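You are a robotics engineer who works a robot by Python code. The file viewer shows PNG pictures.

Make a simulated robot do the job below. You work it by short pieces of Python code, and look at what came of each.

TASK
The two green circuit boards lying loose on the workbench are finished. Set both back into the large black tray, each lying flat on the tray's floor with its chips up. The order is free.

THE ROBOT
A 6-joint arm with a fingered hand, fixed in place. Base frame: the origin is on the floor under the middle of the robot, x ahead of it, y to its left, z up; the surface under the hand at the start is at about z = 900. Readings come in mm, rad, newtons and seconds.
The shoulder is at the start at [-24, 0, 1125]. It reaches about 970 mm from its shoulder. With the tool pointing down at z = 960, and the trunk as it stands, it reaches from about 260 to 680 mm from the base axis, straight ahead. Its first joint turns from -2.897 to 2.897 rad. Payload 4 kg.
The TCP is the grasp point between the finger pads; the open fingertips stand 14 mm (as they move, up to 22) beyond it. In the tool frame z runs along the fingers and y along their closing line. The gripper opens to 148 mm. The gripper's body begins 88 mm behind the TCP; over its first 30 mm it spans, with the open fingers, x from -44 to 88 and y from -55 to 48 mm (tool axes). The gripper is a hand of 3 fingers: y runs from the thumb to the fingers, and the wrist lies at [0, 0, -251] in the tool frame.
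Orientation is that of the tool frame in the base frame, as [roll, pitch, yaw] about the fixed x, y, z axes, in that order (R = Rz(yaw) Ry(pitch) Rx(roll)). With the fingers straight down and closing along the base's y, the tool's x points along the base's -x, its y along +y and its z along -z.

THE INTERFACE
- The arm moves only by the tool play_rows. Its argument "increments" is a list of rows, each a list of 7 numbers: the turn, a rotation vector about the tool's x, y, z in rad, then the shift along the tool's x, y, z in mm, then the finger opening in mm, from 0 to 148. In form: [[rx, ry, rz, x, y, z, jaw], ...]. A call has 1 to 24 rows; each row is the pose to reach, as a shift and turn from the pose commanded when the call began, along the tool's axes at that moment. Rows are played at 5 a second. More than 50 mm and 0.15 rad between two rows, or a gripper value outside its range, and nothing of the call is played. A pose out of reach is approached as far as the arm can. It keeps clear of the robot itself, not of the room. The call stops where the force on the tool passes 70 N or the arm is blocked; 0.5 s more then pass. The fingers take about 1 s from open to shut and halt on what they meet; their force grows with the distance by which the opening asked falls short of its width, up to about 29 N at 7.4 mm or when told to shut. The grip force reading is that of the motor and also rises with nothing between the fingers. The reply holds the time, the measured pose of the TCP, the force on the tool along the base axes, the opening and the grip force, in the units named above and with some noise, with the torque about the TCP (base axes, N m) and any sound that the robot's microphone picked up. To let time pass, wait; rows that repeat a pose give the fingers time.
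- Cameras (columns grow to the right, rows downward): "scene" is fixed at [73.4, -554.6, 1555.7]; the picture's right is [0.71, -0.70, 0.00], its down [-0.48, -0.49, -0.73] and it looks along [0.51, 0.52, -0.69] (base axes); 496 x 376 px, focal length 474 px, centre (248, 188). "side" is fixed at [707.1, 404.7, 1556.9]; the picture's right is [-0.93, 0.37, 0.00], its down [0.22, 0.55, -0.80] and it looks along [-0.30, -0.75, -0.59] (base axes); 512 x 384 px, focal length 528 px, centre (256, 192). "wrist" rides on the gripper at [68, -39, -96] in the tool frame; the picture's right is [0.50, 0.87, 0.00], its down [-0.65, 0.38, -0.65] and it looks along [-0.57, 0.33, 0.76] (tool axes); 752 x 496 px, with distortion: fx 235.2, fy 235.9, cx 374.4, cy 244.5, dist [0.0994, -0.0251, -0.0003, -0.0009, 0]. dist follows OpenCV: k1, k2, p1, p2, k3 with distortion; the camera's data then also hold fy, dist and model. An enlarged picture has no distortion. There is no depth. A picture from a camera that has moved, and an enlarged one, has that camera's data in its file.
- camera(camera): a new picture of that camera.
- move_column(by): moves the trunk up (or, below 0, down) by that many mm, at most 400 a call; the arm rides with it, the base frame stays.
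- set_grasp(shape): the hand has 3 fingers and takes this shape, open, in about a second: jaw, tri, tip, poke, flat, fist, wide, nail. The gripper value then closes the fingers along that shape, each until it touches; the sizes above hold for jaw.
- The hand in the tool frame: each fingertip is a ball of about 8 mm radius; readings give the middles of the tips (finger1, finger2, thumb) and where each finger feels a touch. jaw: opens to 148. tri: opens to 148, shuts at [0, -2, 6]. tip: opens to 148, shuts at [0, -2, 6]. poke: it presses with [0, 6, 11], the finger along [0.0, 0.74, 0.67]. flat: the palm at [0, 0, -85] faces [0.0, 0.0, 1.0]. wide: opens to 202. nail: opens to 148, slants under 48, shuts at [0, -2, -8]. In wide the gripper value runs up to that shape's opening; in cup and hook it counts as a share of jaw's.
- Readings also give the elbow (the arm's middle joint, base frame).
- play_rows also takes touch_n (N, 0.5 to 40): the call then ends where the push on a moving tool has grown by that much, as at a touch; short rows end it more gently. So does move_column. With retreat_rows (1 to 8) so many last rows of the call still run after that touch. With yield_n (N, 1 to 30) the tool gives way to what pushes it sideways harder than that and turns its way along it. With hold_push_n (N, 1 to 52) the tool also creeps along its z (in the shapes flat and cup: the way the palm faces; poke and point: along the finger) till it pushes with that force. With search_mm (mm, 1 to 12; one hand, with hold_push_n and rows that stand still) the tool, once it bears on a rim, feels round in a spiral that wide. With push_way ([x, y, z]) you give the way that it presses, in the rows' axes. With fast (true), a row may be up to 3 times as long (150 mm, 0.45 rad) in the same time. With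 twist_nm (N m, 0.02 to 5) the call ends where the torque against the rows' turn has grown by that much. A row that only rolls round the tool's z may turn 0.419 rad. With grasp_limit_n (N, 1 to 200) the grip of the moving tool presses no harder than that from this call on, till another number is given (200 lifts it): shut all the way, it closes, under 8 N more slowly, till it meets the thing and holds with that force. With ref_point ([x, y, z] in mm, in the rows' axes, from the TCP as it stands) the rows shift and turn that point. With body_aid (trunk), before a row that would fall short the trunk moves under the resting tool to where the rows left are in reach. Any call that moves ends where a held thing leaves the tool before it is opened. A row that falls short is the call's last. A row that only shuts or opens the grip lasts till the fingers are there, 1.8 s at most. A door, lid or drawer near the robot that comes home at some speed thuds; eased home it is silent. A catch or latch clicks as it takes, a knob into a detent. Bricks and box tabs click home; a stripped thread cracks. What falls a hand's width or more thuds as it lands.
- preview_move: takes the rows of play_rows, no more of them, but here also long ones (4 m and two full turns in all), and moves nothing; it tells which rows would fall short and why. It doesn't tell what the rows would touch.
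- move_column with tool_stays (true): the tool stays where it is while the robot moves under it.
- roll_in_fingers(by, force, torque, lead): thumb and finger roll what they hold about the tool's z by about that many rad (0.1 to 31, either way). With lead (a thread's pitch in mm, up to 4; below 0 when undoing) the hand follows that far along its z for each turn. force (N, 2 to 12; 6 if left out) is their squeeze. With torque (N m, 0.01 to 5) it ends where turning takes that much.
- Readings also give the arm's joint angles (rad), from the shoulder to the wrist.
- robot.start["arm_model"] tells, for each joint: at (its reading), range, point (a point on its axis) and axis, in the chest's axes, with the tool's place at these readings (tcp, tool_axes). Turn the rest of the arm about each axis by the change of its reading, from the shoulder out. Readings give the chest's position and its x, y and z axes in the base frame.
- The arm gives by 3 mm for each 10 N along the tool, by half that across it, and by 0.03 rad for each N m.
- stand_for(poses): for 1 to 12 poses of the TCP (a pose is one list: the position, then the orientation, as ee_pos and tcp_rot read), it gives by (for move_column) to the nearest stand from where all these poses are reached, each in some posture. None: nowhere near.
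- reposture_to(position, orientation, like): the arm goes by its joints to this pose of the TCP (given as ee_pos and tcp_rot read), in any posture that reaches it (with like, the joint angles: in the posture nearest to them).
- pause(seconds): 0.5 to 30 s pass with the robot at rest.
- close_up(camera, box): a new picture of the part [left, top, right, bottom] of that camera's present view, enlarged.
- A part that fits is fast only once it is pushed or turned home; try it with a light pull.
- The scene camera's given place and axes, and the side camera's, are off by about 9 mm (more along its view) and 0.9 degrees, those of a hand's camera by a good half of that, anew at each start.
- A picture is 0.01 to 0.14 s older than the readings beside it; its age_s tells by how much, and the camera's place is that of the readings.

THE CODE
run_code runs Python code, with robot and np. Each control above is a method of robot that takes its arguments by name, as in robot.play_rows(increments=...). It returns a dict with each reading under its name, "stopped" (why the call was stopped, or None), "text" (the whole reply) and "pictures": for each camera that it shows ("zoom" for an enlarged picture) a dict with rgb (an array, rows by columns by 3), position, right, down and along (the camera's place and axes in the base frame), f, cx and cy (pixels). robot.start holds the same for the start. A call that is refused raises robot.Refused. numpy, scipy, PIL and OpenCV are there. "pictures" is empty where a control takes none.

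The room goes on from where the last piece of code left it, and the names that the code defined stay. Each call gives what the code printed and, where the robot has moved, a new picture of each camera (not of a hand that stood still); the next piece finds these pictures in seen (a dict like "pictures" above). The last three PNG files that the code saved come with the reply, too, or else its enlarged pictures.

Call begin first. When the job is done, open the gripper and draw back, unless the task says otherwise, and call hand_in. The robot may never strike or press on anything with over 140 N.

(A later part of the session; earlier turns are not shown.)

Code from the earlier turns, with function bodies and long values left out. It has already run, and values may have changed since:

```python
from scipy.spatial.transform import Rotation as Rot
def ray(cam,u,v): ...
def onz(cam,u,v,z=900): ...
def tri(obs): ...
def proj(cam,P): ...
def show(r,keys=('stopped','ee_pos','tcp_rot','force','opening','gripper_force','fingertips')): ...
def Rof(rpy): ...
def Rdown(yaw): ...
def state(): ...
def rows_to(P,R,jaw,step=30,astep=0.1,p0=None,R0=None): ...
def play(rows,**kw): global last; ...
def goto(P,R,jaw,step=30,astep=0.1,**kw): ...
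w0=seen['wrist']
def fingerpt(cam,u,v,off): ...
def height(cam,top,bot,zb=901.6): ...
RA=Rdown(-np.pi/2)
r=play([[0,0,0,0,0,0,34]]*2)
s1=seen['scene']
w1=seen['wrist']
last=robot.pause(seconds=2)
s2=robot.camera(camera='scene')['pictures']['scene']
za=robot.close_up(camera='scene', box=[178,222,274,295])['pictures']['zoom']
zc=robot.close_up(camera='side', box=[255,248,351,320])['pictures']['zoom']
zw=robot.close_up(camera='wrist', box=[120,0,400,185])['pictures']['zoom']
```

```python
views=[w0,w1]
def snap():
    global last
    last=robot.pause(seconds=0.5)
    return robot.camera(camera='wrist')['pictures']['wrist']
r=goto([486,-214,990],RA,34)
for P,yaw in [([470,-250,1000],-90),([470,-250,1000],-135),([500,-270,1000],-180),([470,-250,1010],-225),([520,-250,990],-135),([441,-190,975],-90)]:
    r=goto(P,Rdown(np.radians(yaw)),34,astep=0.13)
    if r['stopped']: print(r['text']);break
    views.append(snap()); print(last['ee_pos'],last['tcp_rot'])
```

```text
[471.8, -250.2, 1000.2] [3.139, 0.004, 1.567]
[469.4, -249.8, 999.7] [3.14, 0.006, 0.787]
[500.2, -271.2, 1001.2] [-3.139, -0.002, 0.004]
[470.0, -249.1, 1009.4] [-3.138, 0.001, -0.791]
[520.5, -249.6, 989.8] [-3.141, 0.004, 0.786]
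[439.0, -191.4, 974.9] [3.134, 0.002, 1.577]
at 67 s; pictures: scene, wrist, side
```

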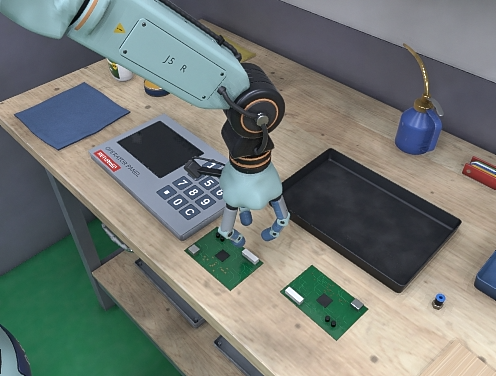

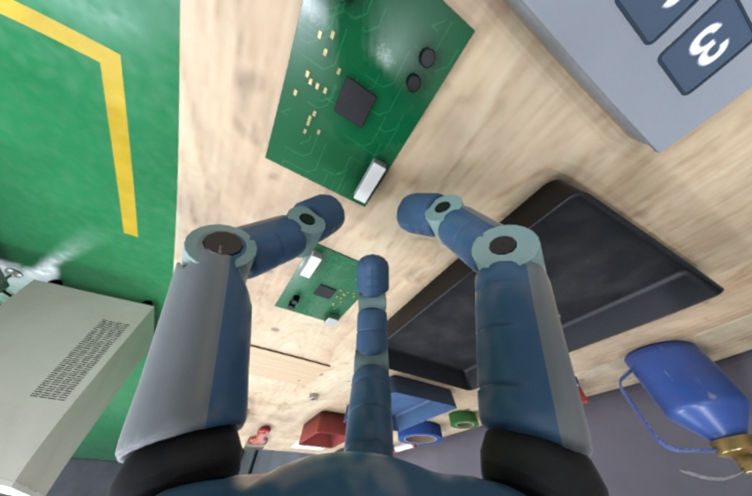

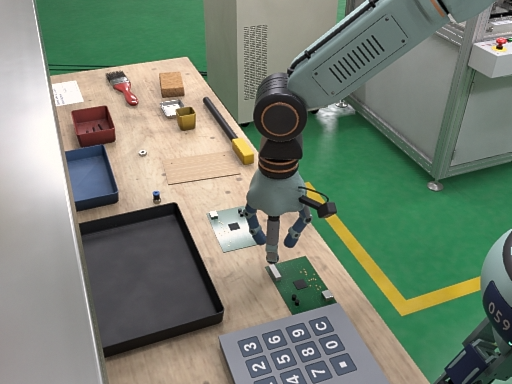

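```python
from scipy.optimize import least_squares
from scipy.ndimage import map_coordinates
def corr(cam,c):
    M=np.array([cam['right'],cam['down'],cam['along']]).T
    M2=M@Rot.from_rotvec(c[3:6]).as_matrix()
    d=dict(cam); d['position']=np.array(cam['position'])+M@c[:3]
    d['right'],d['down'],d['along']=M2.T
    return d
def corners(b,W=80,L=120):
    c,s=np.cos(b[2]),np.sin(b[2])
    return [np.array([b[0]+c*x-s*y,b[1]+s*x+c*y]) for x,y in [(-W/2,-L/2),(W/2,-L/2),(W/2,L/2),(-W/2,L/2)]]
def edgepts(cam,b,z=901.6,rng=12):
    im=cam['rgb'].astype(float); g=(im[...,1]-im[...,0])
    out=[];C=corners(b)
    for k in range(4):
        a,e=C[k],C[(k+1)%4]
        for t in np.linspace(0.08,0.92,16):
            P=np.r_[a+(e-a)*t,z]
            if (P-cam['position'])@cam['along']<30: continue
            u=proj(cam,P);u2=proj(cam,P+np.r_[(e-a)*0.01,0]);tt=(u2-u)/np.linalg.norm(u2-u);n=np.array([tt[1],-tt[0]])
            uc=proj(cam,np.r_[P[:2]+0.02*(np.array(b[:2])-P[:2]),z])
            if (uc-u)@n>0:n=-n
            s=np.arange(-rng,rng+.01,0.25);pts=u+s[:,None]*n
            if pts.min()<1 or pts[:,0].max()>im.shape[1]-2 or pts[:,1].max()>im.shape[0]-2: continue
            pr=map_coordinates(g,[pts[:,1]-.5,pts[:,0]-.5],order=1)
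            rr=map_coordinates(im[...,0],[pts[:,1]-.5,pts[:,0]-.5],order=1)
            bb=map_coordinates(im[...,2],[pts[:,1]-.5,pts[:,0]-.5],order=1)
            d=rr[8:]-rr[:-8];i=np.argmax(d)+4
            if i<12 or i>len(s)-13: continue
            if pr[i-11]>25 and pr[i+11]<-5 and rr[i+11]>150 and bb[i-11]<pr[i-11]+rr[i-11]-8:
                lo,hi=rr[i-11],rr[i+11];fr=np.clip((hi-rr[i-11:i+12])/(hi-lo),0,1).sum()-0.5
                out.append((k,u+(s[i-11]+fr*0.25)*n))
    return out
bA0=[452,-178.3,0.005];bA=[407.5,-155,0.005];bB=[461.6,-332,-0.025]
x0=np.r_[np.zeros(6),bA0,bA,bB,901.6,80,120]
def gather(x,rng):
    obs=[]
    for i,v in enumerate(views):
        cv=corr(v,x[:6])
        for j in ([0,2] if i==0 else [1,2]):
            for k,u in edgepts(cv,x[6+3*j:9+3*j],x[15],rng): obs.append((i,j,k,u))
    return obs
def resid(x,obs,rays):
    cs=[corr(v,x[:6]) for v in views];Cs=[corners(x[6+3*j:9+3*j],x[16],x[17]) for j in range(3)]
    out=[]
    for (i,j,k,u),q in zip(obs,rays):
        c=cs[i];d=q[0]*c['right']+q[1]*c['down']+q[2]*c['along'];o=c['position']
        a=np.r_[Cs[j][k],x[15]];e=np.r_[Cs[j][(k+1)%4],x[15]]
        n=np.cross(a-o,e-o);n/=np.linalg.norm(n);out.append(235*n@d)
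    return np.r_[out,x[:3]/5,x[3:6]/0.01,(x[15]-901.6)/2]
x=x0
for rng in (14,8,6):
    obs=gather(x,rng)
    rays=[np.array([views[i][k] for k in('right','down','along')])@ray(views[i],*u)[1] for i,j,k_,u in obs]
    s=least_squares(resid,x,args=(obs,rays),loss='soft_l1',f_scale=0.5);x=s.x
    print(len(obs),np.median(np.abs(s.fun)),x[:3],np.degrees(x[3:6]),x[6:8],x[9:11],x[12:14],np.degrees(x[[8,11,14]]),x[15:])
cal=x[:6].copy(); X=x.copy()
print(np.bincount([o[0] for o in obs]))
```

```text
490 0.24535243331538314 [ 2.03 -3.59  0.47] [-0.2  -0.39 -0.32] [ 449.62 -179.64] [ 405.69 -156.89] [ 460.11 -333.04] [ 0.31  0.13 -1.59] [901.87  78.83 118.22]
486 0.2552198123720666 [ 1.94 -3.64  0.48] [-0.21 -0.35 -0.36] [ 449.59 -179.71] [ 405.65 -156.95] [ 460.21 -333.  ] [ 0.42  0.16 -1.51] [901.88  78.82 118.22]
487 0.26228672347555226 [ 1.99 -3.61  0.46] [-0.2  -0.37 -0.34] [ 449.6  -179.67] [ 405.67 -156.91] [ 460.16 -333.02] [ 0.4   0.13 -1.55] [901.88  78.83 118.26]
[75 48 59 53 66 64 44 78]
at 67 s; pictures: none, as the robot has not moved
```

```python
zwA=corr(zw,cal)
print('conn',[onz(zwA,*p,z=910.4)[:2] for p in [(497,246),(549,275),(486,438),(436,414)]])
print(height(zwA,(497,246),(504,238),901.8),height(zwA,(549,275),(555,268),901.8))
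r=goto([441.5,-192.7,938],RA,34,step=10)
last=robot.pause(seconds=0.5);show(last)
zw2=corr(robot.close_up(camera='wrist', box=[290,150,460,290])['pictures']['zoom'],cal)
```

```text
conn [array([ 431.84, -176.47]), array([ 440.62, -176.08]), array([ 441.2 , -207.68]), array([ 431.6, -208. ])]
(array([ 431.37, -177.09,  901.8 ]), np.float64(6.1000000000000005), np.float64(1.2673626600598495)) (array([ 440.63, -176.86,  901.8 ]), np.float64(5.7), np.float64(0.9877194450505675))
{'stopped': None, 'ee_pos': [442.9, -192.1, 937.9], 'tcp_rot': [-3.133, 0.003, 1.568], 'force': [-0.4, -0.3, -0.3], 'opening': 32.7, 'gripper_force': 0.1, 'fingertips': [[20.9, 11.9, 5.5], [-20.3, 13.3, 6.2], [-0.7, -25.0, 5.8]]}
at 68 s; pictures: scene, wrist, side, 130_zoom.png
```

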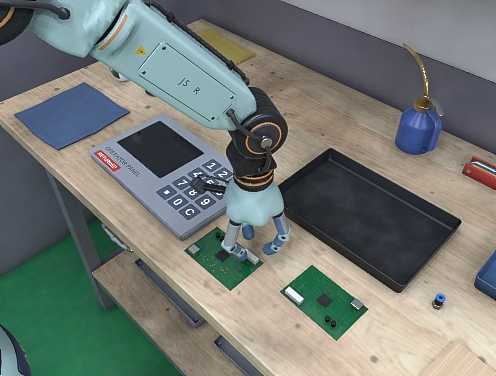

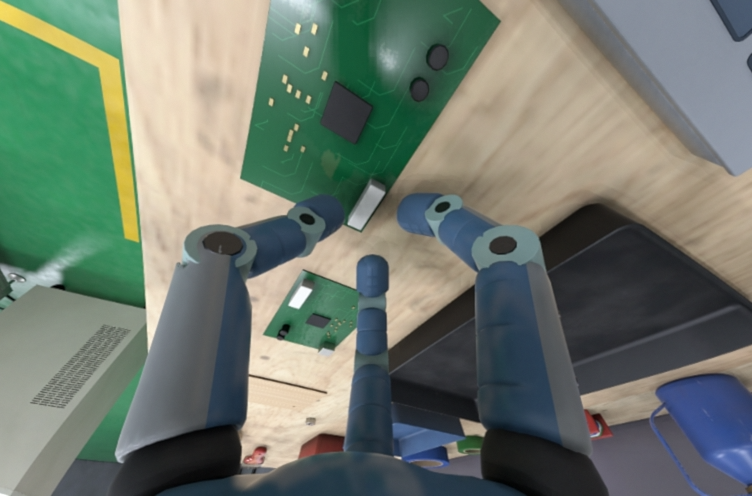

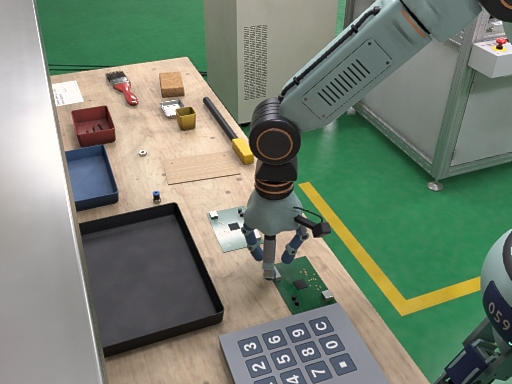

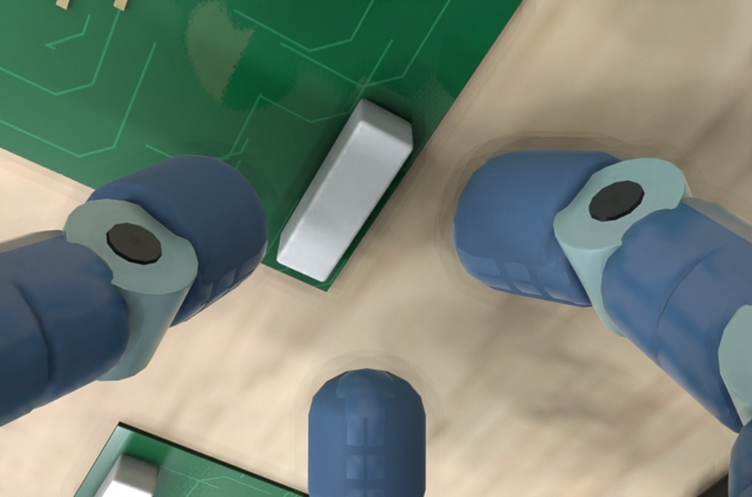

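```python
pa=[(497,246),(549,275),(486,438),(436,414)];pb=[(359,119),(412,146),(325,282),(277,260)]
for a,b in zip(pa,pb): print(tri([(zwA,*a),(zw2,*b)])[0], onz(zw2,*b,z=910.4))
print(height(zw2,(359,119),(363,98),901.8),height(zw2,(412,146),(412,123),901.8))
r=goto([441.3,-192.1,922],RA,34,step=4);show(r)
r=play([[0,0,0,0,0,0.7*i,34] for i in range(1,14)],touch_n=1.5)
print(r['text'])
zw3=corr(robot.close_up(camera='wrist', box=[290,150,460,290])['pictures']['zoom'],cal)
zs=robot.close_up(camera='scene', box=[210,215,295,280])['pictures']['zoom']
```

```text
[ 431.31 -177.69  904.18] [ 430.14 -174.36  910.4 ]
[ 440.66 -176.68  906.12] [ 439.61 -174.17  910.4 ]
[ 441.38 -209.01  906.17] [ 440.34 -205.05  910.4 ]
[ 431.51 -209.28  906.  ] [ 430.83 -205.05  910.4 ]
(array([ 430.78, -174.71,  901.8 ]), np.float64(7.4), np.float64(2.7232505713570445)) (array([ 439.96, -174.45,  901.8 ]), np.float64(7.800000000000001), np.float64(0.8229989819740728))
{'stopped': None, 'ee_pos': [441.8, -191.4, 921.0], 'tcp_rot': [3.141, -0.003, 1.565], 'force': [0.2, 0.0, -0.5], 'opening': 32.7, 'gripper_force': 0.0, 'fingertips': [[20.9, 11.9, 5.5], [-20.3, 13.3, 6.2], [-0.7, -25.0, 5.8]]}
time_s: 72.0
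ee_pos: [439.9, -191.2, 917.8]
tcp_rot: [3.141, -0.003, 1.565]
force: [-0.1, -0.1, 0.6]
torque: [-0.04, 0.0, -0.01]
opening: 32.9
gripper_force: 0.0
shape: jaw
fingertips: [[20.9, 11.9, 5.5], [-20.3, 13.3, 6.2], [-0.7, -25.0, 5.8]]
touch: [-, -, [-2.0, -26.5, 14.1]]
joint angles: [0.4, 0.506, 0.0, 1.808, 0.084, 0.709, -0.456]
elbow: [211.9, -82.9, 1402.7]
joints allow a turn about the tool's z of: [3.491, -2.443]
trunk travel left (down, up): [-275.0, 42.0]
chest position: [-54.4, -1.3, 1129.7]
chest axes: [[0.9912, 0.0, -0.1322], [0.0, 1.0, 0.0], [0.1322, 0.0, 0.9912]]
stopped in row 9: the force on the tool changed by as much as was asked; the commanded pose now lies on the row's line, as far along as the tool got
at 72 s; pictures: scene, wrist, side, 134_zoom.png, 135_zoom.png
```

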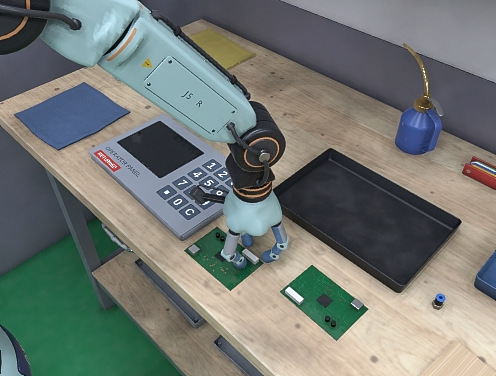

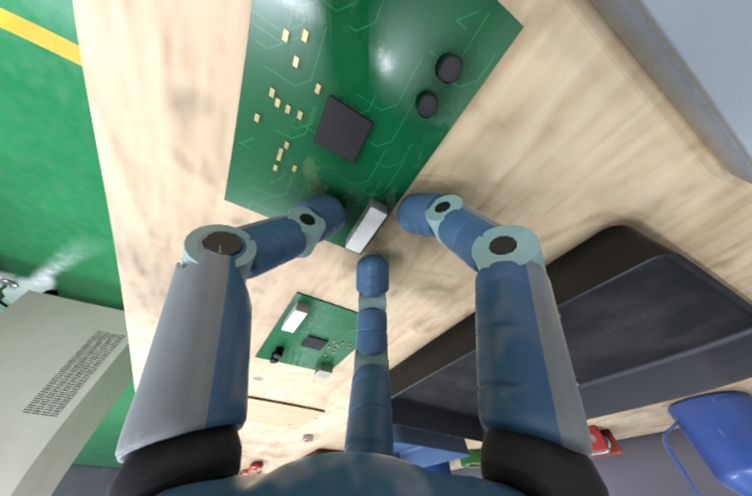

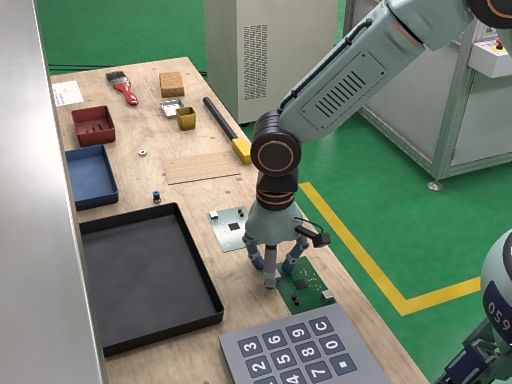

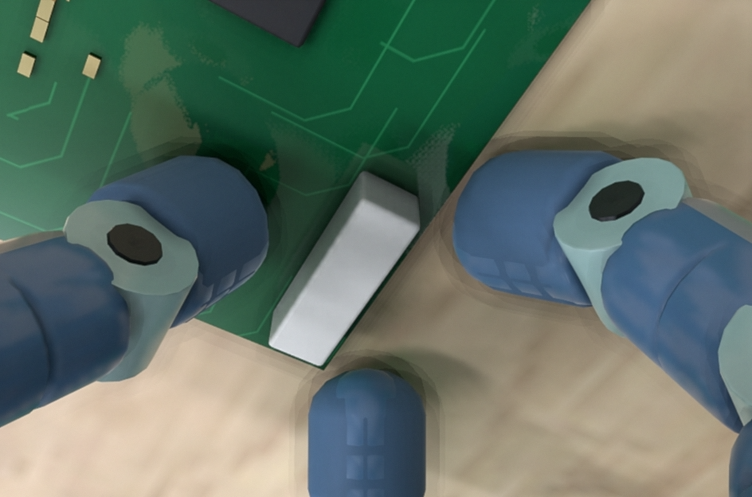

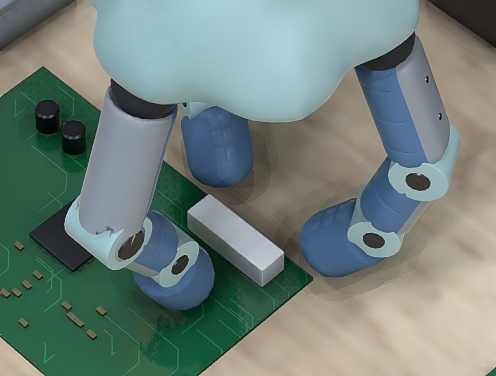

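```python
p,R=state()
for q in [(357,204),(419,231),(323,366),(268,342)]:
    print(R.inv().apply(onz(zw3,*q,z=910.4)-p), R.inv().apply(onz(zw3,*q,z=912)-p))
print(height(zw3,(357,204),(363,170),901.8),height(zw3,(419,231),(418,196),901.8))
# tip ball centres in the picture
for t in last['fingertips']: print(proj(zw3,p+R.apply(t)))
```

```text
[14.2  -9.82  7.44] [ 15.1  -10.29   5.84]
[14.76 -0.07  7.44] [15.65 -0.69  5.85]
[-15.24   0.46   7.35] [-13.87  -0.16   5.76]
[-15.08  -9.45   7.35] [-13.71  -9.92   5.75]
(array([ 430.57, -176.25,  901.8 ]), np.float64(9.3), np.float64(4.8608299808203626)) (array([ 439.8 , -175.97,  901.8 ]), np.float64(9.3), np.float64(1.1213484669825997))
[515.1 243.5]
[375.73 417.69]
[211.01 241.42]
at 72 s; pictures: none, as the robot has not moved
```

```python
r=play([[0,0,0,0,0,-0.3,34]]);show(r)
r=play([[0,0,0,0,0,0,28],[0,0,0,0,0,0,22]],grasp_limit_n=12);show(r)
r=play([[0,0,0,0,0,0,0]]*3,grasp_limit_n=12)
print(r['text'])
zw3=corr(robot.close_up(camera='wrist', box=[290,150,460,290])['pictures']['zoom'],cal)
zs=robot.close_up(camera='scene', box=[210,215,295,280])['pictures']['zoom']
```

```text
{'stopped': None, 'ee_pos': [440.0, -191.2, 917.7], 'tcp_rot': [3.141, -0.003, 1.565], 'force': [-0.1, 0.7, 0.2], 'opening': 33.6, 'gripper_force': 0.0, 'fingertips': [[20.9, 11.9, 5.5], [-20.3, 13.3, 6.2], [-0.7, -25.0, 5.8]]}
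{'stopped': None, 'ee_pos': [439.9, -191.2, 918.0], 'tcp_rot': [3.141, -0.003, 1.565], 'force': [-0.4, 0.1, 0.8], 'opening': 21.6, 'gripper_force': 6.8, 'fingertips': [[6.2, 6.0, 1.2], [-6.7, 6.1, 1.1], [-0.3, -15.1, 4.0]]}
time_s: 74.9
ee_pos: [441.0, -191.3, 918.0]
tcp_rot: [3.141, -0.003, 1.565]
force: [-1.3, -0.4, 4.1]
mean force: [-0.38, 0.31, 3.34]
torque: [0.01, 0.03, 0.0]
opening: 17.2
gripper_force: 4.9
shape: jaw
fingertips: [[6.7, 6.3, 0.6], [-7.0, 6.1, 1.5], [0.3, -14.1, 4.1]]
touch: [[4.8, 1.8, 6.9], [-3.7, 2.1, 6.8], [0.1, -9.1, 7.7]]
joint angles: [0.4, 0.503, 0.0, 1.808, 0.084, 0.71, -0.456]
elbow: [211.9, -82.9, 1402.7]
joints allow a turn about the tool's z of: [3.491, -2.443]
trunk travel left (down, up): [-275.0, 42.0]
chest position: [-54.6, -1.2, 1129.7]
chest axes: [[0.9913, 0.0, -0.132], [0.0, 1.0, -0.0001], [0.132, 0.0001, 0.9913]]
at 75 s; pictures: scene, wrist, side, 140_zoom.png, 141_zoom.png
```

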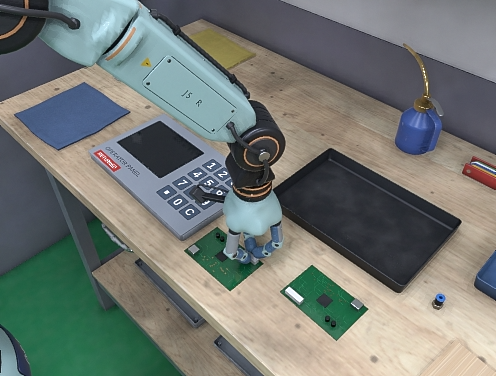

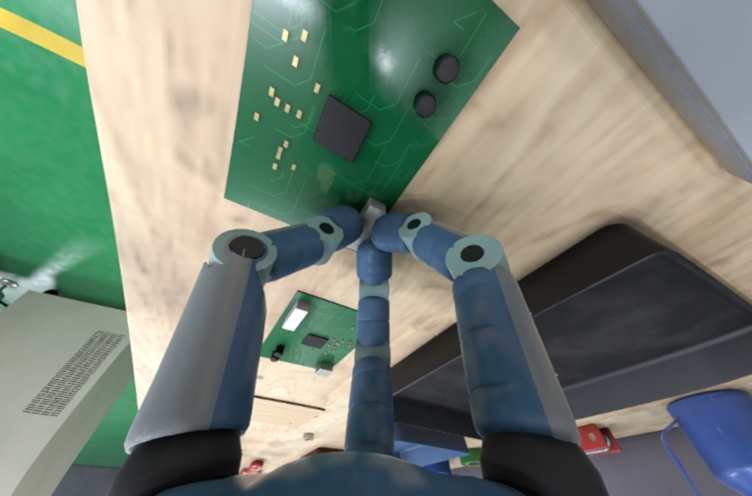

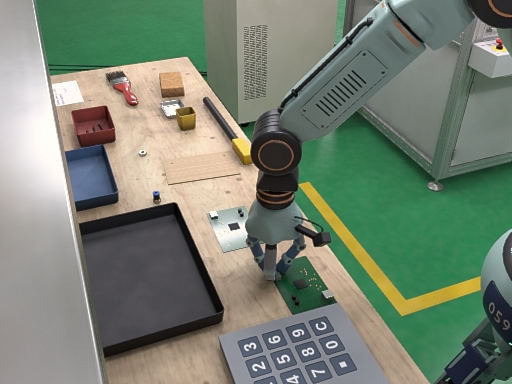

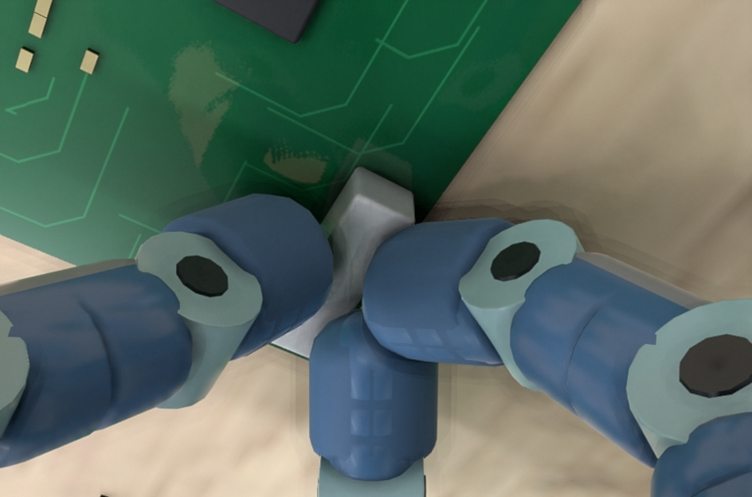

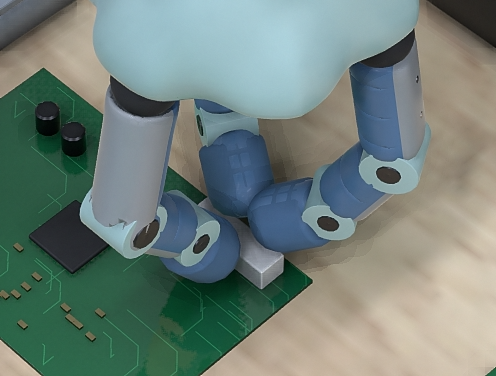

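```python
r=play([[0,0,0,0,0,-1.5,17],[0,0,0,0,0,-1.5,34],[0,0,0,0,0,-5,34],[0,0,0,0,0,-20,34],[0,0,0,0,0,-45,34],[0,0,0,0,0,-60,34]]);show(r)
last=robot.set_grasp(shape='nail');show(last)
for o in (40,32,26,20,14,0,32):
    r=play([[0,0,0,0,0,0,o]]*3,grasp_limit_n=8);print(o,r['opening'],r['gripper_force'],r['fingertips'])
```

```text
{'stopped': None, 'ee_pos': [441.2, -192.5, 975.8], 'tcp_rot': [3.141, -0.003, 1.565], 'force': [0.6, 0.6, -0.3], 'opening': 34.2, 'gripper_force': 0.1, 'fingertips': [[21.1, 11.8, 5.5], [-22.1, 12.2, 6.4], [0.0, -24.5, 5.4]]}
{'stopped': None, 'ee_pos': [441.0, -192.4, 975.9], 'tcp_rot': [3.141, -0.003, 1.565], 'force': [0.2, -0.5, -0.5], 'opening': 139.1, 'gripper_force': 0.2, 'fingertips': [[70.2, 41.4, 6.3], [-70.4, 40.1, 6.9], [0.5, -81.0, 6.6]]}
40 39.9 0.1 [[24.2, 13.3, -8.0], [-23.7, 13.9, -7.8], [0.1, -28.5, -8.6]]
32 31.6 0.1 [[20.4, 12.6, -8.1], [-21.5, 11.7, -7.6], [-0.6, -23.9, -7.9]]
26 25.4 0.1 [[17.5, 9.7, -8.7], [-18.0, 10.3, -7.7], [-0.2, -20.3, -8.3]]
20 18.6 0.0 [[15.2, 9.1, -8.6], [-15.4, 8.8, -7.9], [-0.6, -17.9, -7.9]]
14 15.0 0.1 [[13.3, 7.6, -8.9], [-13.3, 6.9, -9.1], [-0.1, -15.2, -8.1]]
0 0.0 8.1 [[6.3, 4.1, -9.0], [-7.0, 4.5, -8.8], [-0.2, -5.5, -7.8]]
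32 30.3 0.1 [[21.2, 11.5, -7.6], [-19.8, 11.5, -7.9], [-1.1, -24.1, -8.2]]
at 90 s; pictures: scene, wrist, side
```

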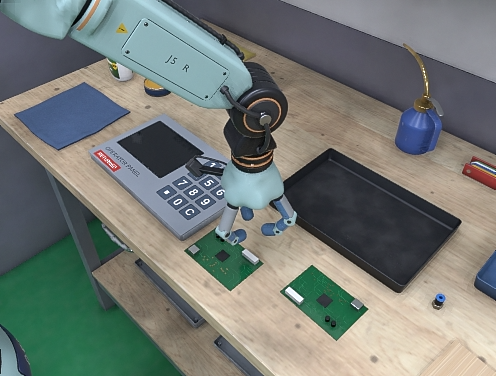

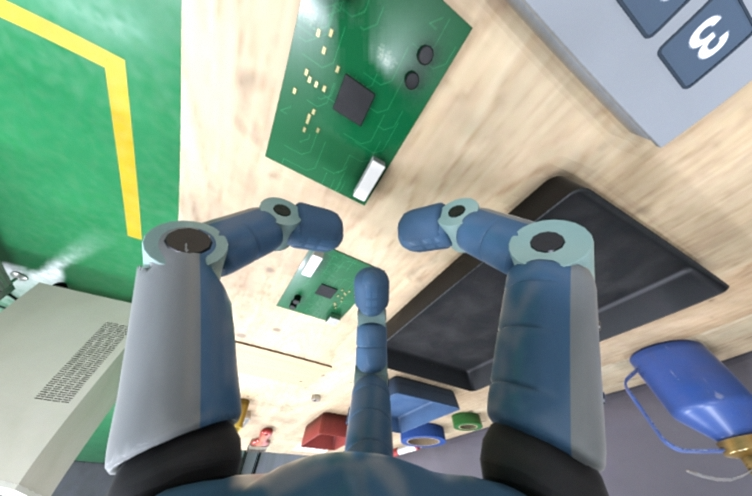

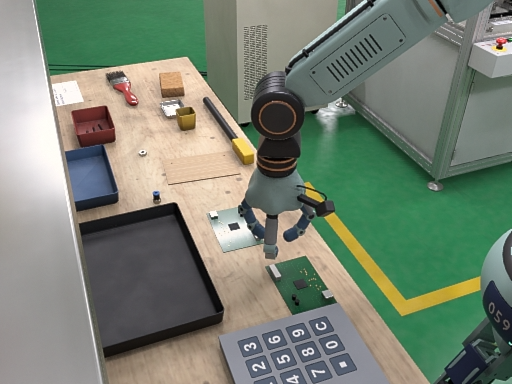

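```python
r=goto([440.3,-191.2,925],RA,32,step=10);show(r)
r=goto([440.3,-191.2,909],RA,32,step=3,touch_n=3);show(r)
r=play([[0,0,0,0,0,0.7*i,32] for i in range(1,14)],touch_n=1.5)
print(r['text'])
zw3=corr(robot.close_up(camera='wrist', box=[290,170,460,310])['pictures']['zoom'],cal)
zs=robot.close_up(camera='scene', box=[210,215,295,280])['pictures']['zoom']
```

```text
{'stopped': None, 'ee_pos': [440.4, -191.9, 925.7], 'tcp_rot': [3.142, -0.005, 1.575], 'force': [-1.3, -0.2, 0.2], 'opening': 30.3, 'gripper_force': 0.0, 'fingertips': [[21.2, 11.5, -7.6], [-19.8, 11.5, -7.9], [-1.1, -24.1, -8.2]]}
{'stopped': None, 'ee_pos': [440.1, -189.9, 910.3], 'tcp_rot': [3.137, 0.003, 1.577], 'force': [0.8, 0.2, 0.1], 'opening': 30.3, 'gripper_force': 0.1, 'fingertips': [[21.2, 11.5, -7.6], [-19.8, 11.5, -7.9], [-1.1, -24.1, -8.2]]}
time_s: 96.0
ee_pos: [439.7, -189.9, 900.9]
tcp_rot: [3.137, 0.003, 1.577]
force: [-0.3, -0.5, -0.2]
torque: [-0.01, -0.01, 0.04]
opening: 30.8
gripper_force: 0.1
shape: nail
fingertips: [[21.2, 11.5, -7.6], [-19.8, 11.5, -7.9], [-1.1, -24.1, -8.2]]
touch: [-, -, [0.5, -23.9, 0.3]]
joint angles: [0.394, 0.527, 0.0, 1.826, 0.082, 0.663, -0.461]
elbow: [214.4, -84.6, 1398.0]
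joints allow a turn about the tool's z of: [3.316, -2.443]
trunk travel left (down, up): [-275.0, 42.0]
chest position: [-54.4, -1.3, 1129.7]
chest axes: [[0.9912, 0.0, -0.1322], [0.0, 1.0, 0.0], [0.1322, 0.0, 0.9912]]
stopped in row 13: the force on the tool changed by as much as was asked; the commanded pose now lies on the row's line, as far along as the tool got
at 96 s; pictures: scene, wrist, side, 156_zoom.png, 157_zoom.png
```

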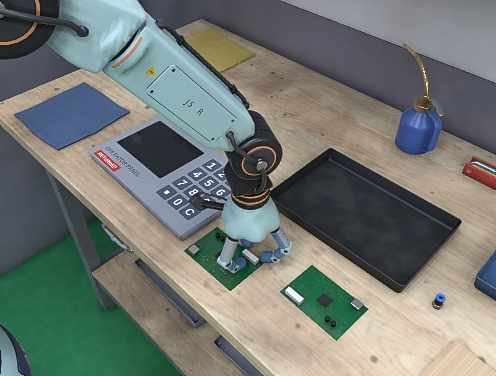

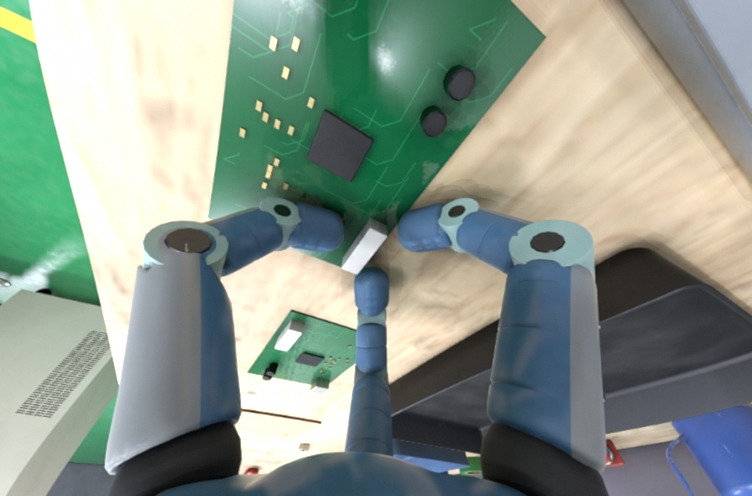

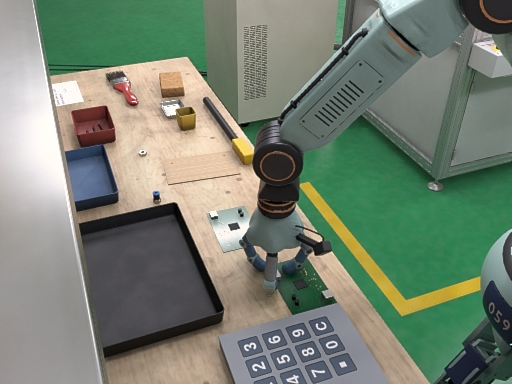

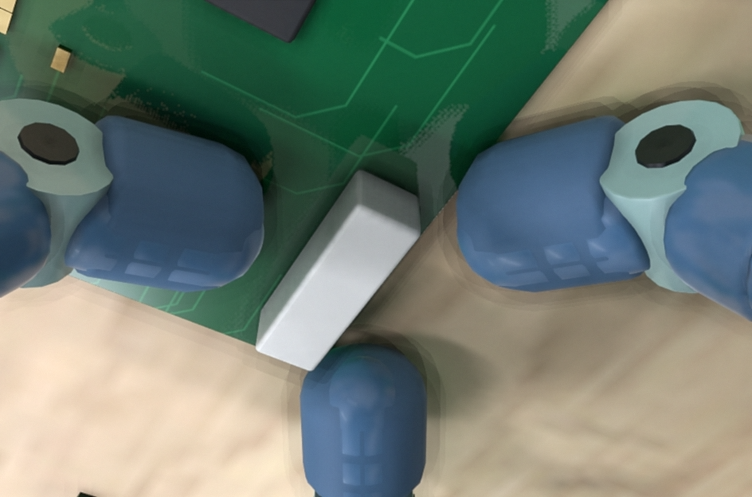

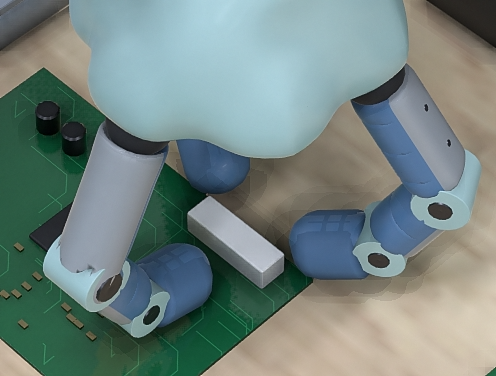

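```python
p,R=state()
def intool(cam,u,v,zt):
    p,R=state();o,d=ray(cam,u,v);o=R.inv().apply(o-p);d=R.inv().apply(d)
    return o+d*(zt-o[2])/d[2]
for q in [(355,203),(420,233),(311,371),(256,347)]:
    print(intool(zw3,*q,-8))
r=play([[0,0,0,0,0,0,0]]*3,grasp_limit_n=8)
print(r['text'])
zw3=corr(robot.close_up(camera='wrist', box=[290,170,460,310])['pictures']['zoom'],cal)
zs=robot.close_up(camera='scene', box=[210,215,295,280])['pictures']['zoom']
```

```text
[12.46 -9.59 -8.  ]
[12.48  0.29 -8.  ]
[-19.18   0.29  -8.  ]
[-18.6  -9.3  -8. ]
time_s: 97.7
ee_pos: [439.8, -189.9, 900.7]
tcp_rot: [3.137, 0.003, 1.577]
force: [-0.7, -0.4, 0.1]
mean force: [0.01, -0.18, 0.42]
torque: [0.0, 0.0, 0.0]
opening: 13.8
gripper_force: 8.4
shape: nail
fingertips: [[9.9, 7.1, -10.0], [-9.2, 6.7, -10.1], [-0.3, -14.6, -9.0]]
touch: [[8.0, 0.4, -5.9], [-6.6, -0.1, -5.6], [0.3, -9.8, -8.3]]
joint angles: [0.394, 0.529, 0.0, 1.826, 0.084, 0.661, -0.461]
elbow: [217.5, -85.0, 1396.9]
joints allow a turn about the tool's z of: [3.316, -2.443]
trunk travel left (down, up): [-275.0, 42.0]
chest position: [-54.3, -1.3, 1129.7]
chest axes: [[0.9912, 0.0, -0.1323], [0.0, 1.0, 0.0], [0.1323, 0.0, 0.9912]]
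at 98 s; pictures: scene, wrist, side, 160_zoom.png, 161_zoom.png
```

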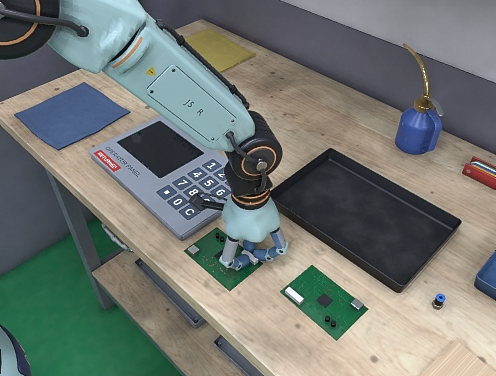

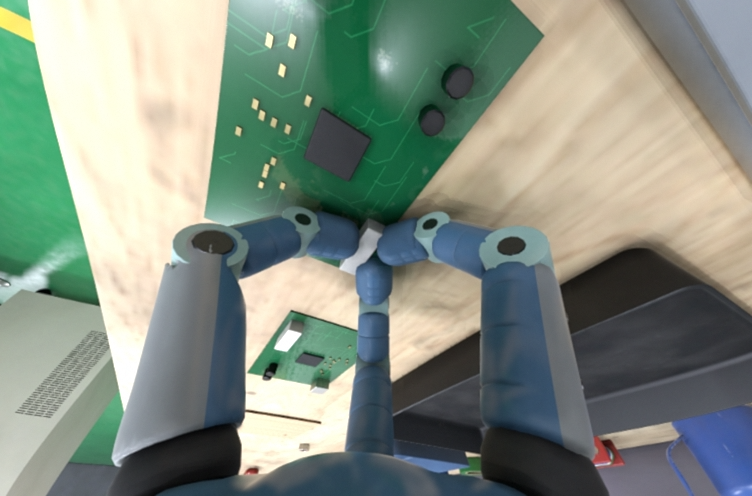

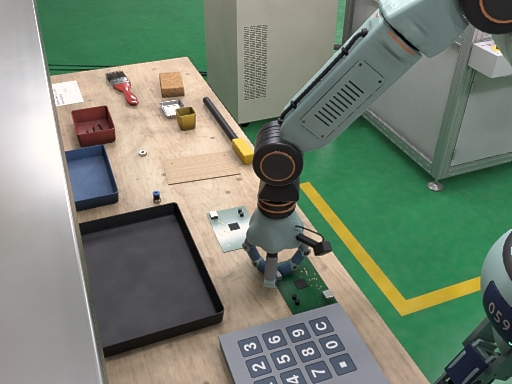

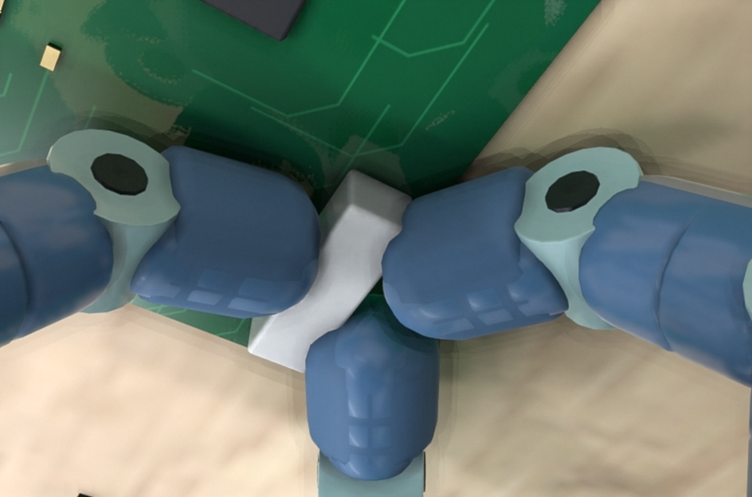

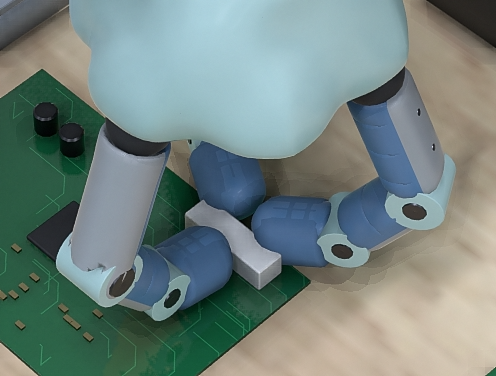

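```python
wg=seen['wrist']
r=play([[0,0,0,0,0,0,0]]*2,grasp_limit_n=12);show(r)
r=play([[0,0,0,0,0,-1.5*i,0] for i in range(1,9)]+[[0,0,0,0,0,-12,0]]*3)
print(r['text'])
zs=robot.close_up(camera='scene', box=[175,205,295,296])['pictures']['zoom']
zc=robot.close_up(camera='side', box=[240,235,352,319])['pictures']['zoom']
```

```text
{'stopped': None, 'ee_pos': [439.8, -189.9, 900.7], 'tcp_rot': [3.137, 0.003, 1.577], 'force': [-0.5, -0.2, 0.6], 'opening': 13.3, 'gripper_force': 12.3, 'fingertips': [[9.1, 7.2, -10.1], [-8.8, 5.9, -10.0], [-0.3, -14.6, -9.0]]}
time_s: 100.9
ee_pos: [439.6, -190.8, 913.3]
tcp_rot: [3.137, 0.003, 1.577]
force: [0.5, -0.7, 0.1]
mean force: [0.27, -0.08, -0.27]
torque: [-0.01, -0.01, 0.03]
opening: 12.6
gripper_force: 12.1
shape: nail
fingertips: [[9.3, 5.7, -10.0], [-8.8, 5.9, -10.0], [-0.1, -16.6, -8.9]]
touch: [[6.8, 0.3, -3.9], [-7.5, -0.2, -4.8], [0.0, -10.8, -5.8]]
joint angles: [0.394, 0.506, 0.0, 1.822, 0.08, 0.686, -0.459]
elbow: [213.5, -82.4, 1405.1]
joints allow a turn about the tool's z of: [3.316, -2.443]
trunk travel left (down, up): [-275.0, 42.0]
chest position: [-54.3, -1.3, 1129.7]
chest axes: [[0.9912, 0.0, -0.1323], [0.0, 1.0, 0.0], [0.1323, 0.0, 0.9912]]
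at 101 s; pictures: scene, wrist, side, 165_zoom.png, 166_zoom.png
```

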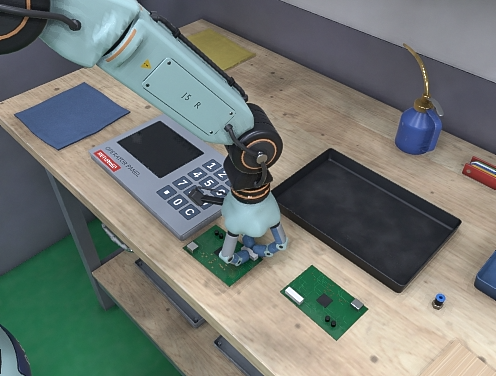

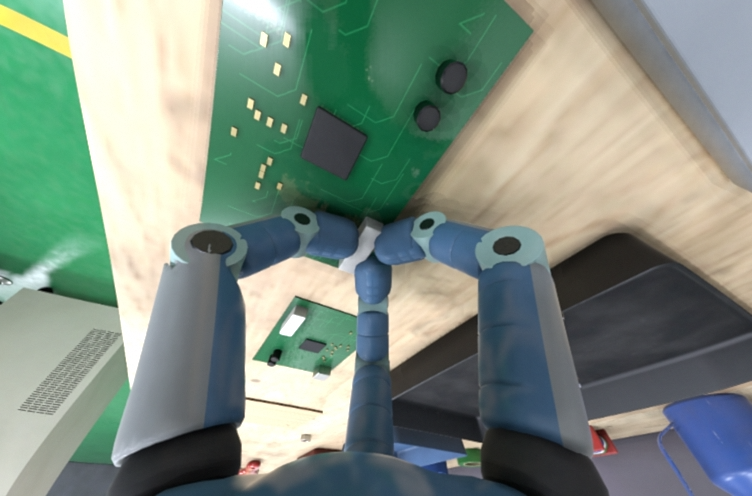

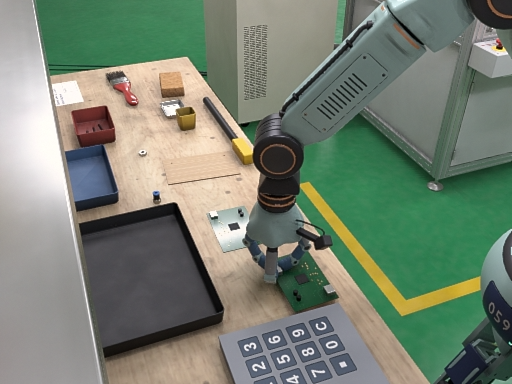

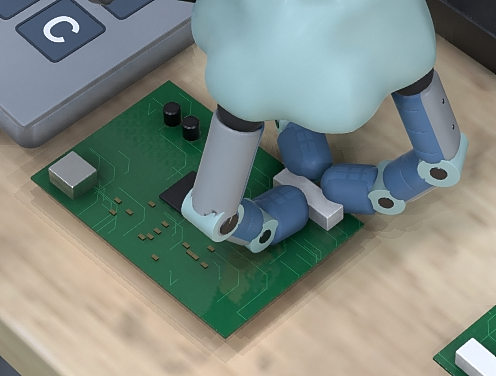

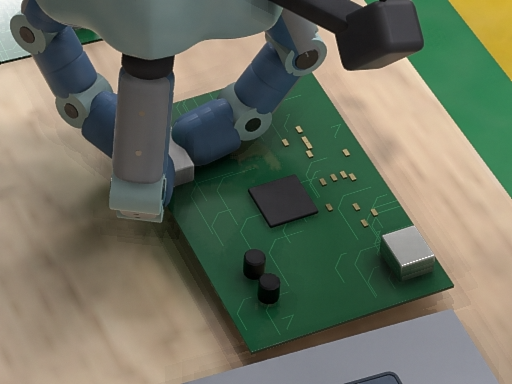

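```python
print(tri([(zs,30,179),(zc,453,285)]),tri([(zs,168,81),(zc,250,351)]))
wa=seen['wrist']
r=play([[0,0,0,0,0,-5*i,0] for i in range(1,11)]+[[0,0,0,0,0,-50,0]]*3)
print(r['text'])
zs=robot.close_up(camera='scene', box=[170,180,290,271])['pictures']['zoom']
zc=robot.close_up(camera='side', box=[245,215,357,299])['pictures']['zoom']
```

```text
(array([364.89, -94.23, 908.15]), [np.float64(1.16035059811493), np.float64(1.160350598114827)]) (array([444.46, -93.57, 907.71]), [np.float64(0.7742474111065782), np.float64(0.7742474111066564)])
time_s: 103.6
ee_pos: [439.4, -189.2, 964.5]
tcp_rot: [3.137, 0.004, 1.577]
force: [0.4, -0.4, -0.8]
mean force: [-0.11, -0.29, -0.2]
torque: [-0.04, -0.07, -0.03]
opening: 12.6
gripper_force: 11.9
shape: nail
fingertips: [[9.3, 5.7, -10.0], [-8.8, 5.9, -10.0], [-0.1, -16.6, -8.9]]
touch: [[6.8, -0.1, -3.8], [-7.0, -0.1, -5.0], [0.3, -10.9, -5.9]]
joint angles: [0.4, 0.417, 0.0, 1.798, 0.072, 0.799, -0.452]
elbow: [190.3, -74.0, 1426.0]
joints allow a turn about the tool's z of: [3.316, -2.443]
trunk travel left (down, up): [-275.0, 42.0]
chest position: [-54.4, -1.3, 1129.7]
chest axes: [[0.9912, 0.0, -0.1322], [0.0, 1.0, 0.0], [0.1322, 0.0, 0.9912]]
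at 104 s; pictures: scene, wrist, side, 169_zoom.png, 170_zoom.png
```

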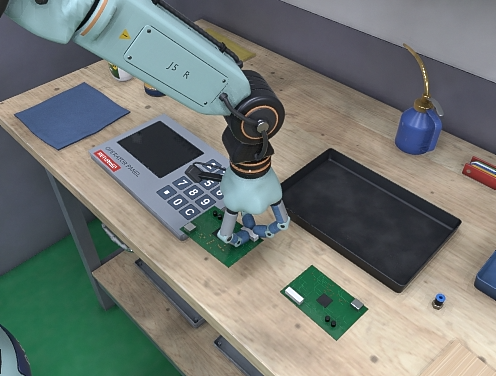

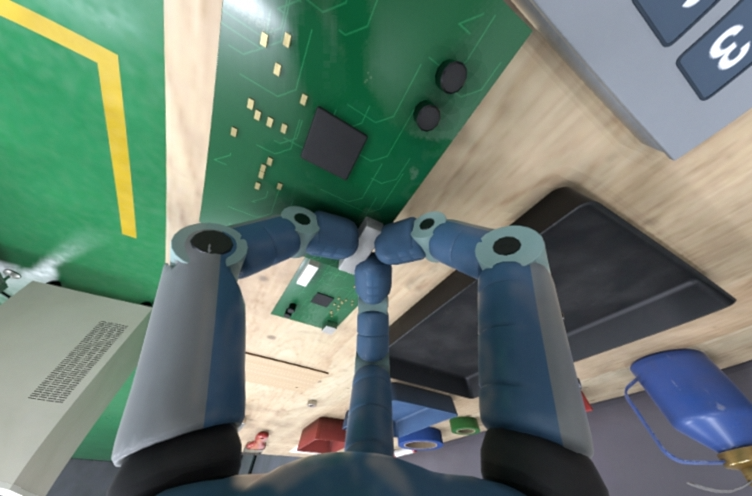

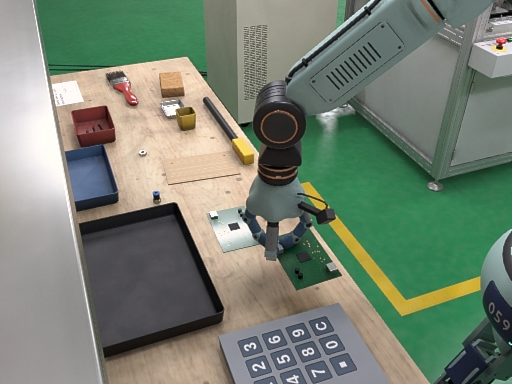

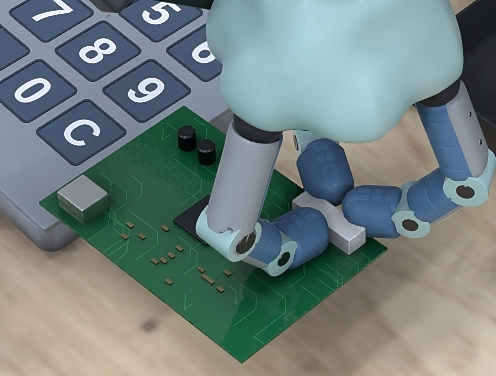

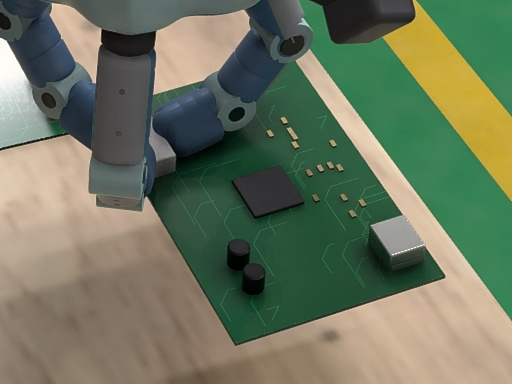

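```python
wc=corr(seen['wrist'],cal)
print('tray',[onz(wc,*q,z=927) for q in [(568,188),(735,301),(470,398)]])
RT=Rdown(-np.pi)
rows=rows_to([614,-215,968],RT,0,step=10,astep=0.07)
print(len(rows),robot.preview_move(increments=rows[:24])['text'])
print(robot.stand_for(poses=[[614,-215,903,np.pi,0,0]])['text'])
r=goto([614,-215,968],RT,0,step=10,astep=0.07)
last=robot.pause(seconds=0.5)
print(last['text'])
```

```text
tray [array([ 531.52, -123.48,  927.  ]), array([ 743.88, -120.36,  927.  ]), array([ 744.24, -415.91,  927.  ])]
23 every row is in reach
fingertips at the last pose, as now bent (base frame): [[623.0, -223.0, 976.0], [605.0, -223.0, 977.0], [615.0, -201.0, 976.0]]
by: 0.0
time_s: 109.1
ee_pos: [614.2, -216.5, 965.9]
tcp_rot: [3.14, 0.004, -0.006]
force: [-0.1, 0.9, -0.2]
mean force: [-0.24, -0.07, -0.38]
torque: [0.01, 0.03, 0.02]
opening: 12.6
gripper_force: 12.0
shape: nail
fingertips: [[9.3, 5.7, -10.0], [-8.8, 5.9, -10.0], [-0.1, -16.6, -8.9]]
touch: [[7.6, -0.3, -5.0], [-6.4, -1.1, -4.7], [0.0, -10.7, -6.2]]
joint angles: [0.335, 0.878, 0.0, 0.902, 0.044, 1.239, 1.229]
elbow: [298.0, -104.0, 1293.1]
trunk travel left (down, up): [-275.0, 42.0]
chest position: [-54.3, -1.3, 1129.7]
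chest axes: [[0.9912, 0.0, -0.1323], [0.0, 1.0, 0.0], [0.1323, 0.0, 0.9912]]
at 109 s; pictures: scene, wrist, side
```

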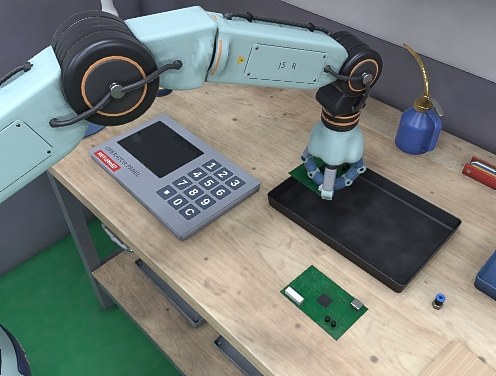

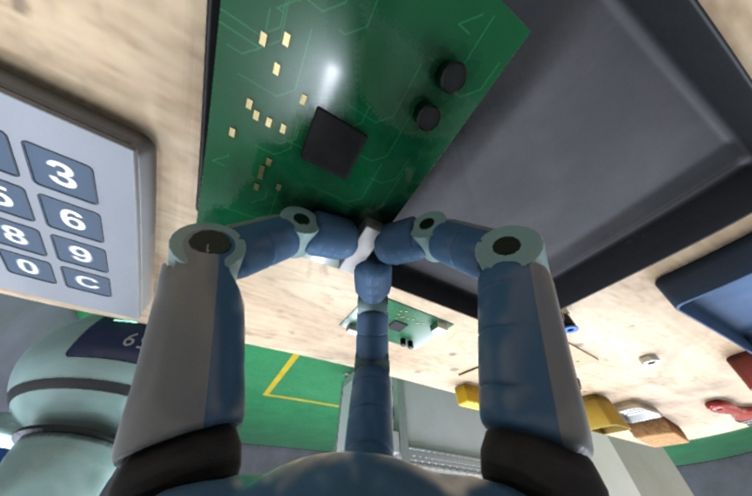

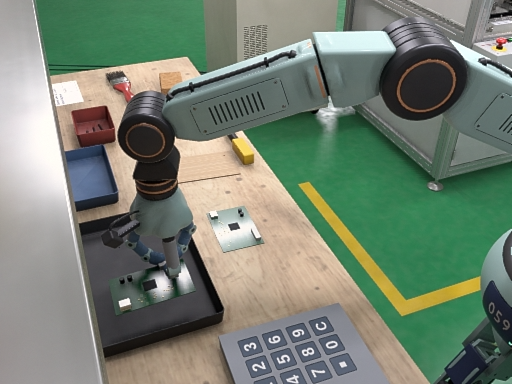

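```python
wc=corr(seen['wrist'],cal)
print('rim',[onz(wc,*q,z=927) for q in [(208,2),(200,150),(690,5),(750,85)]])
print('board',[onz(wc,*q,z=963) for q in [(221,2),(206,170),(531,30)]])
r=goto([614,-217,938],RT,0,step=4,touch_n=3);show(r)
zc=robot.close_up(camera='side', box=[85,225,245,345])['pictures']['zoom']
```

```text
rim [array([ 655.98, -118.97,  927.  ]), array([ 593.01, -119.48,  927.  ]), array([ 745.51, -277.86,  927.  ]), array([ 746.88, -331.83,  927.  ])]
board [array([ 665.3 , -137.81,  963.  ]), array([ 609.63, -137.71,  963.  ]), array([ 704.34, -217.28,  963.  ])]
{'stopped': None, 'ee_pos': [613.7, -215.5, 938.3], 'tcp_rot': [3.141, 0.004, -0.006], 'force': [-0.3, 0.0, -0.8], 'opening': 12.6, 'gripper_force': 12.2, 'fingertips': [[9.3, 5.7, -10.0], [-8.8, 5.9, -10.0], [-0.1, -16.6, -8.9]]}
at 111 s; pictures: scene, wrist, side, 178_zoom.png
```

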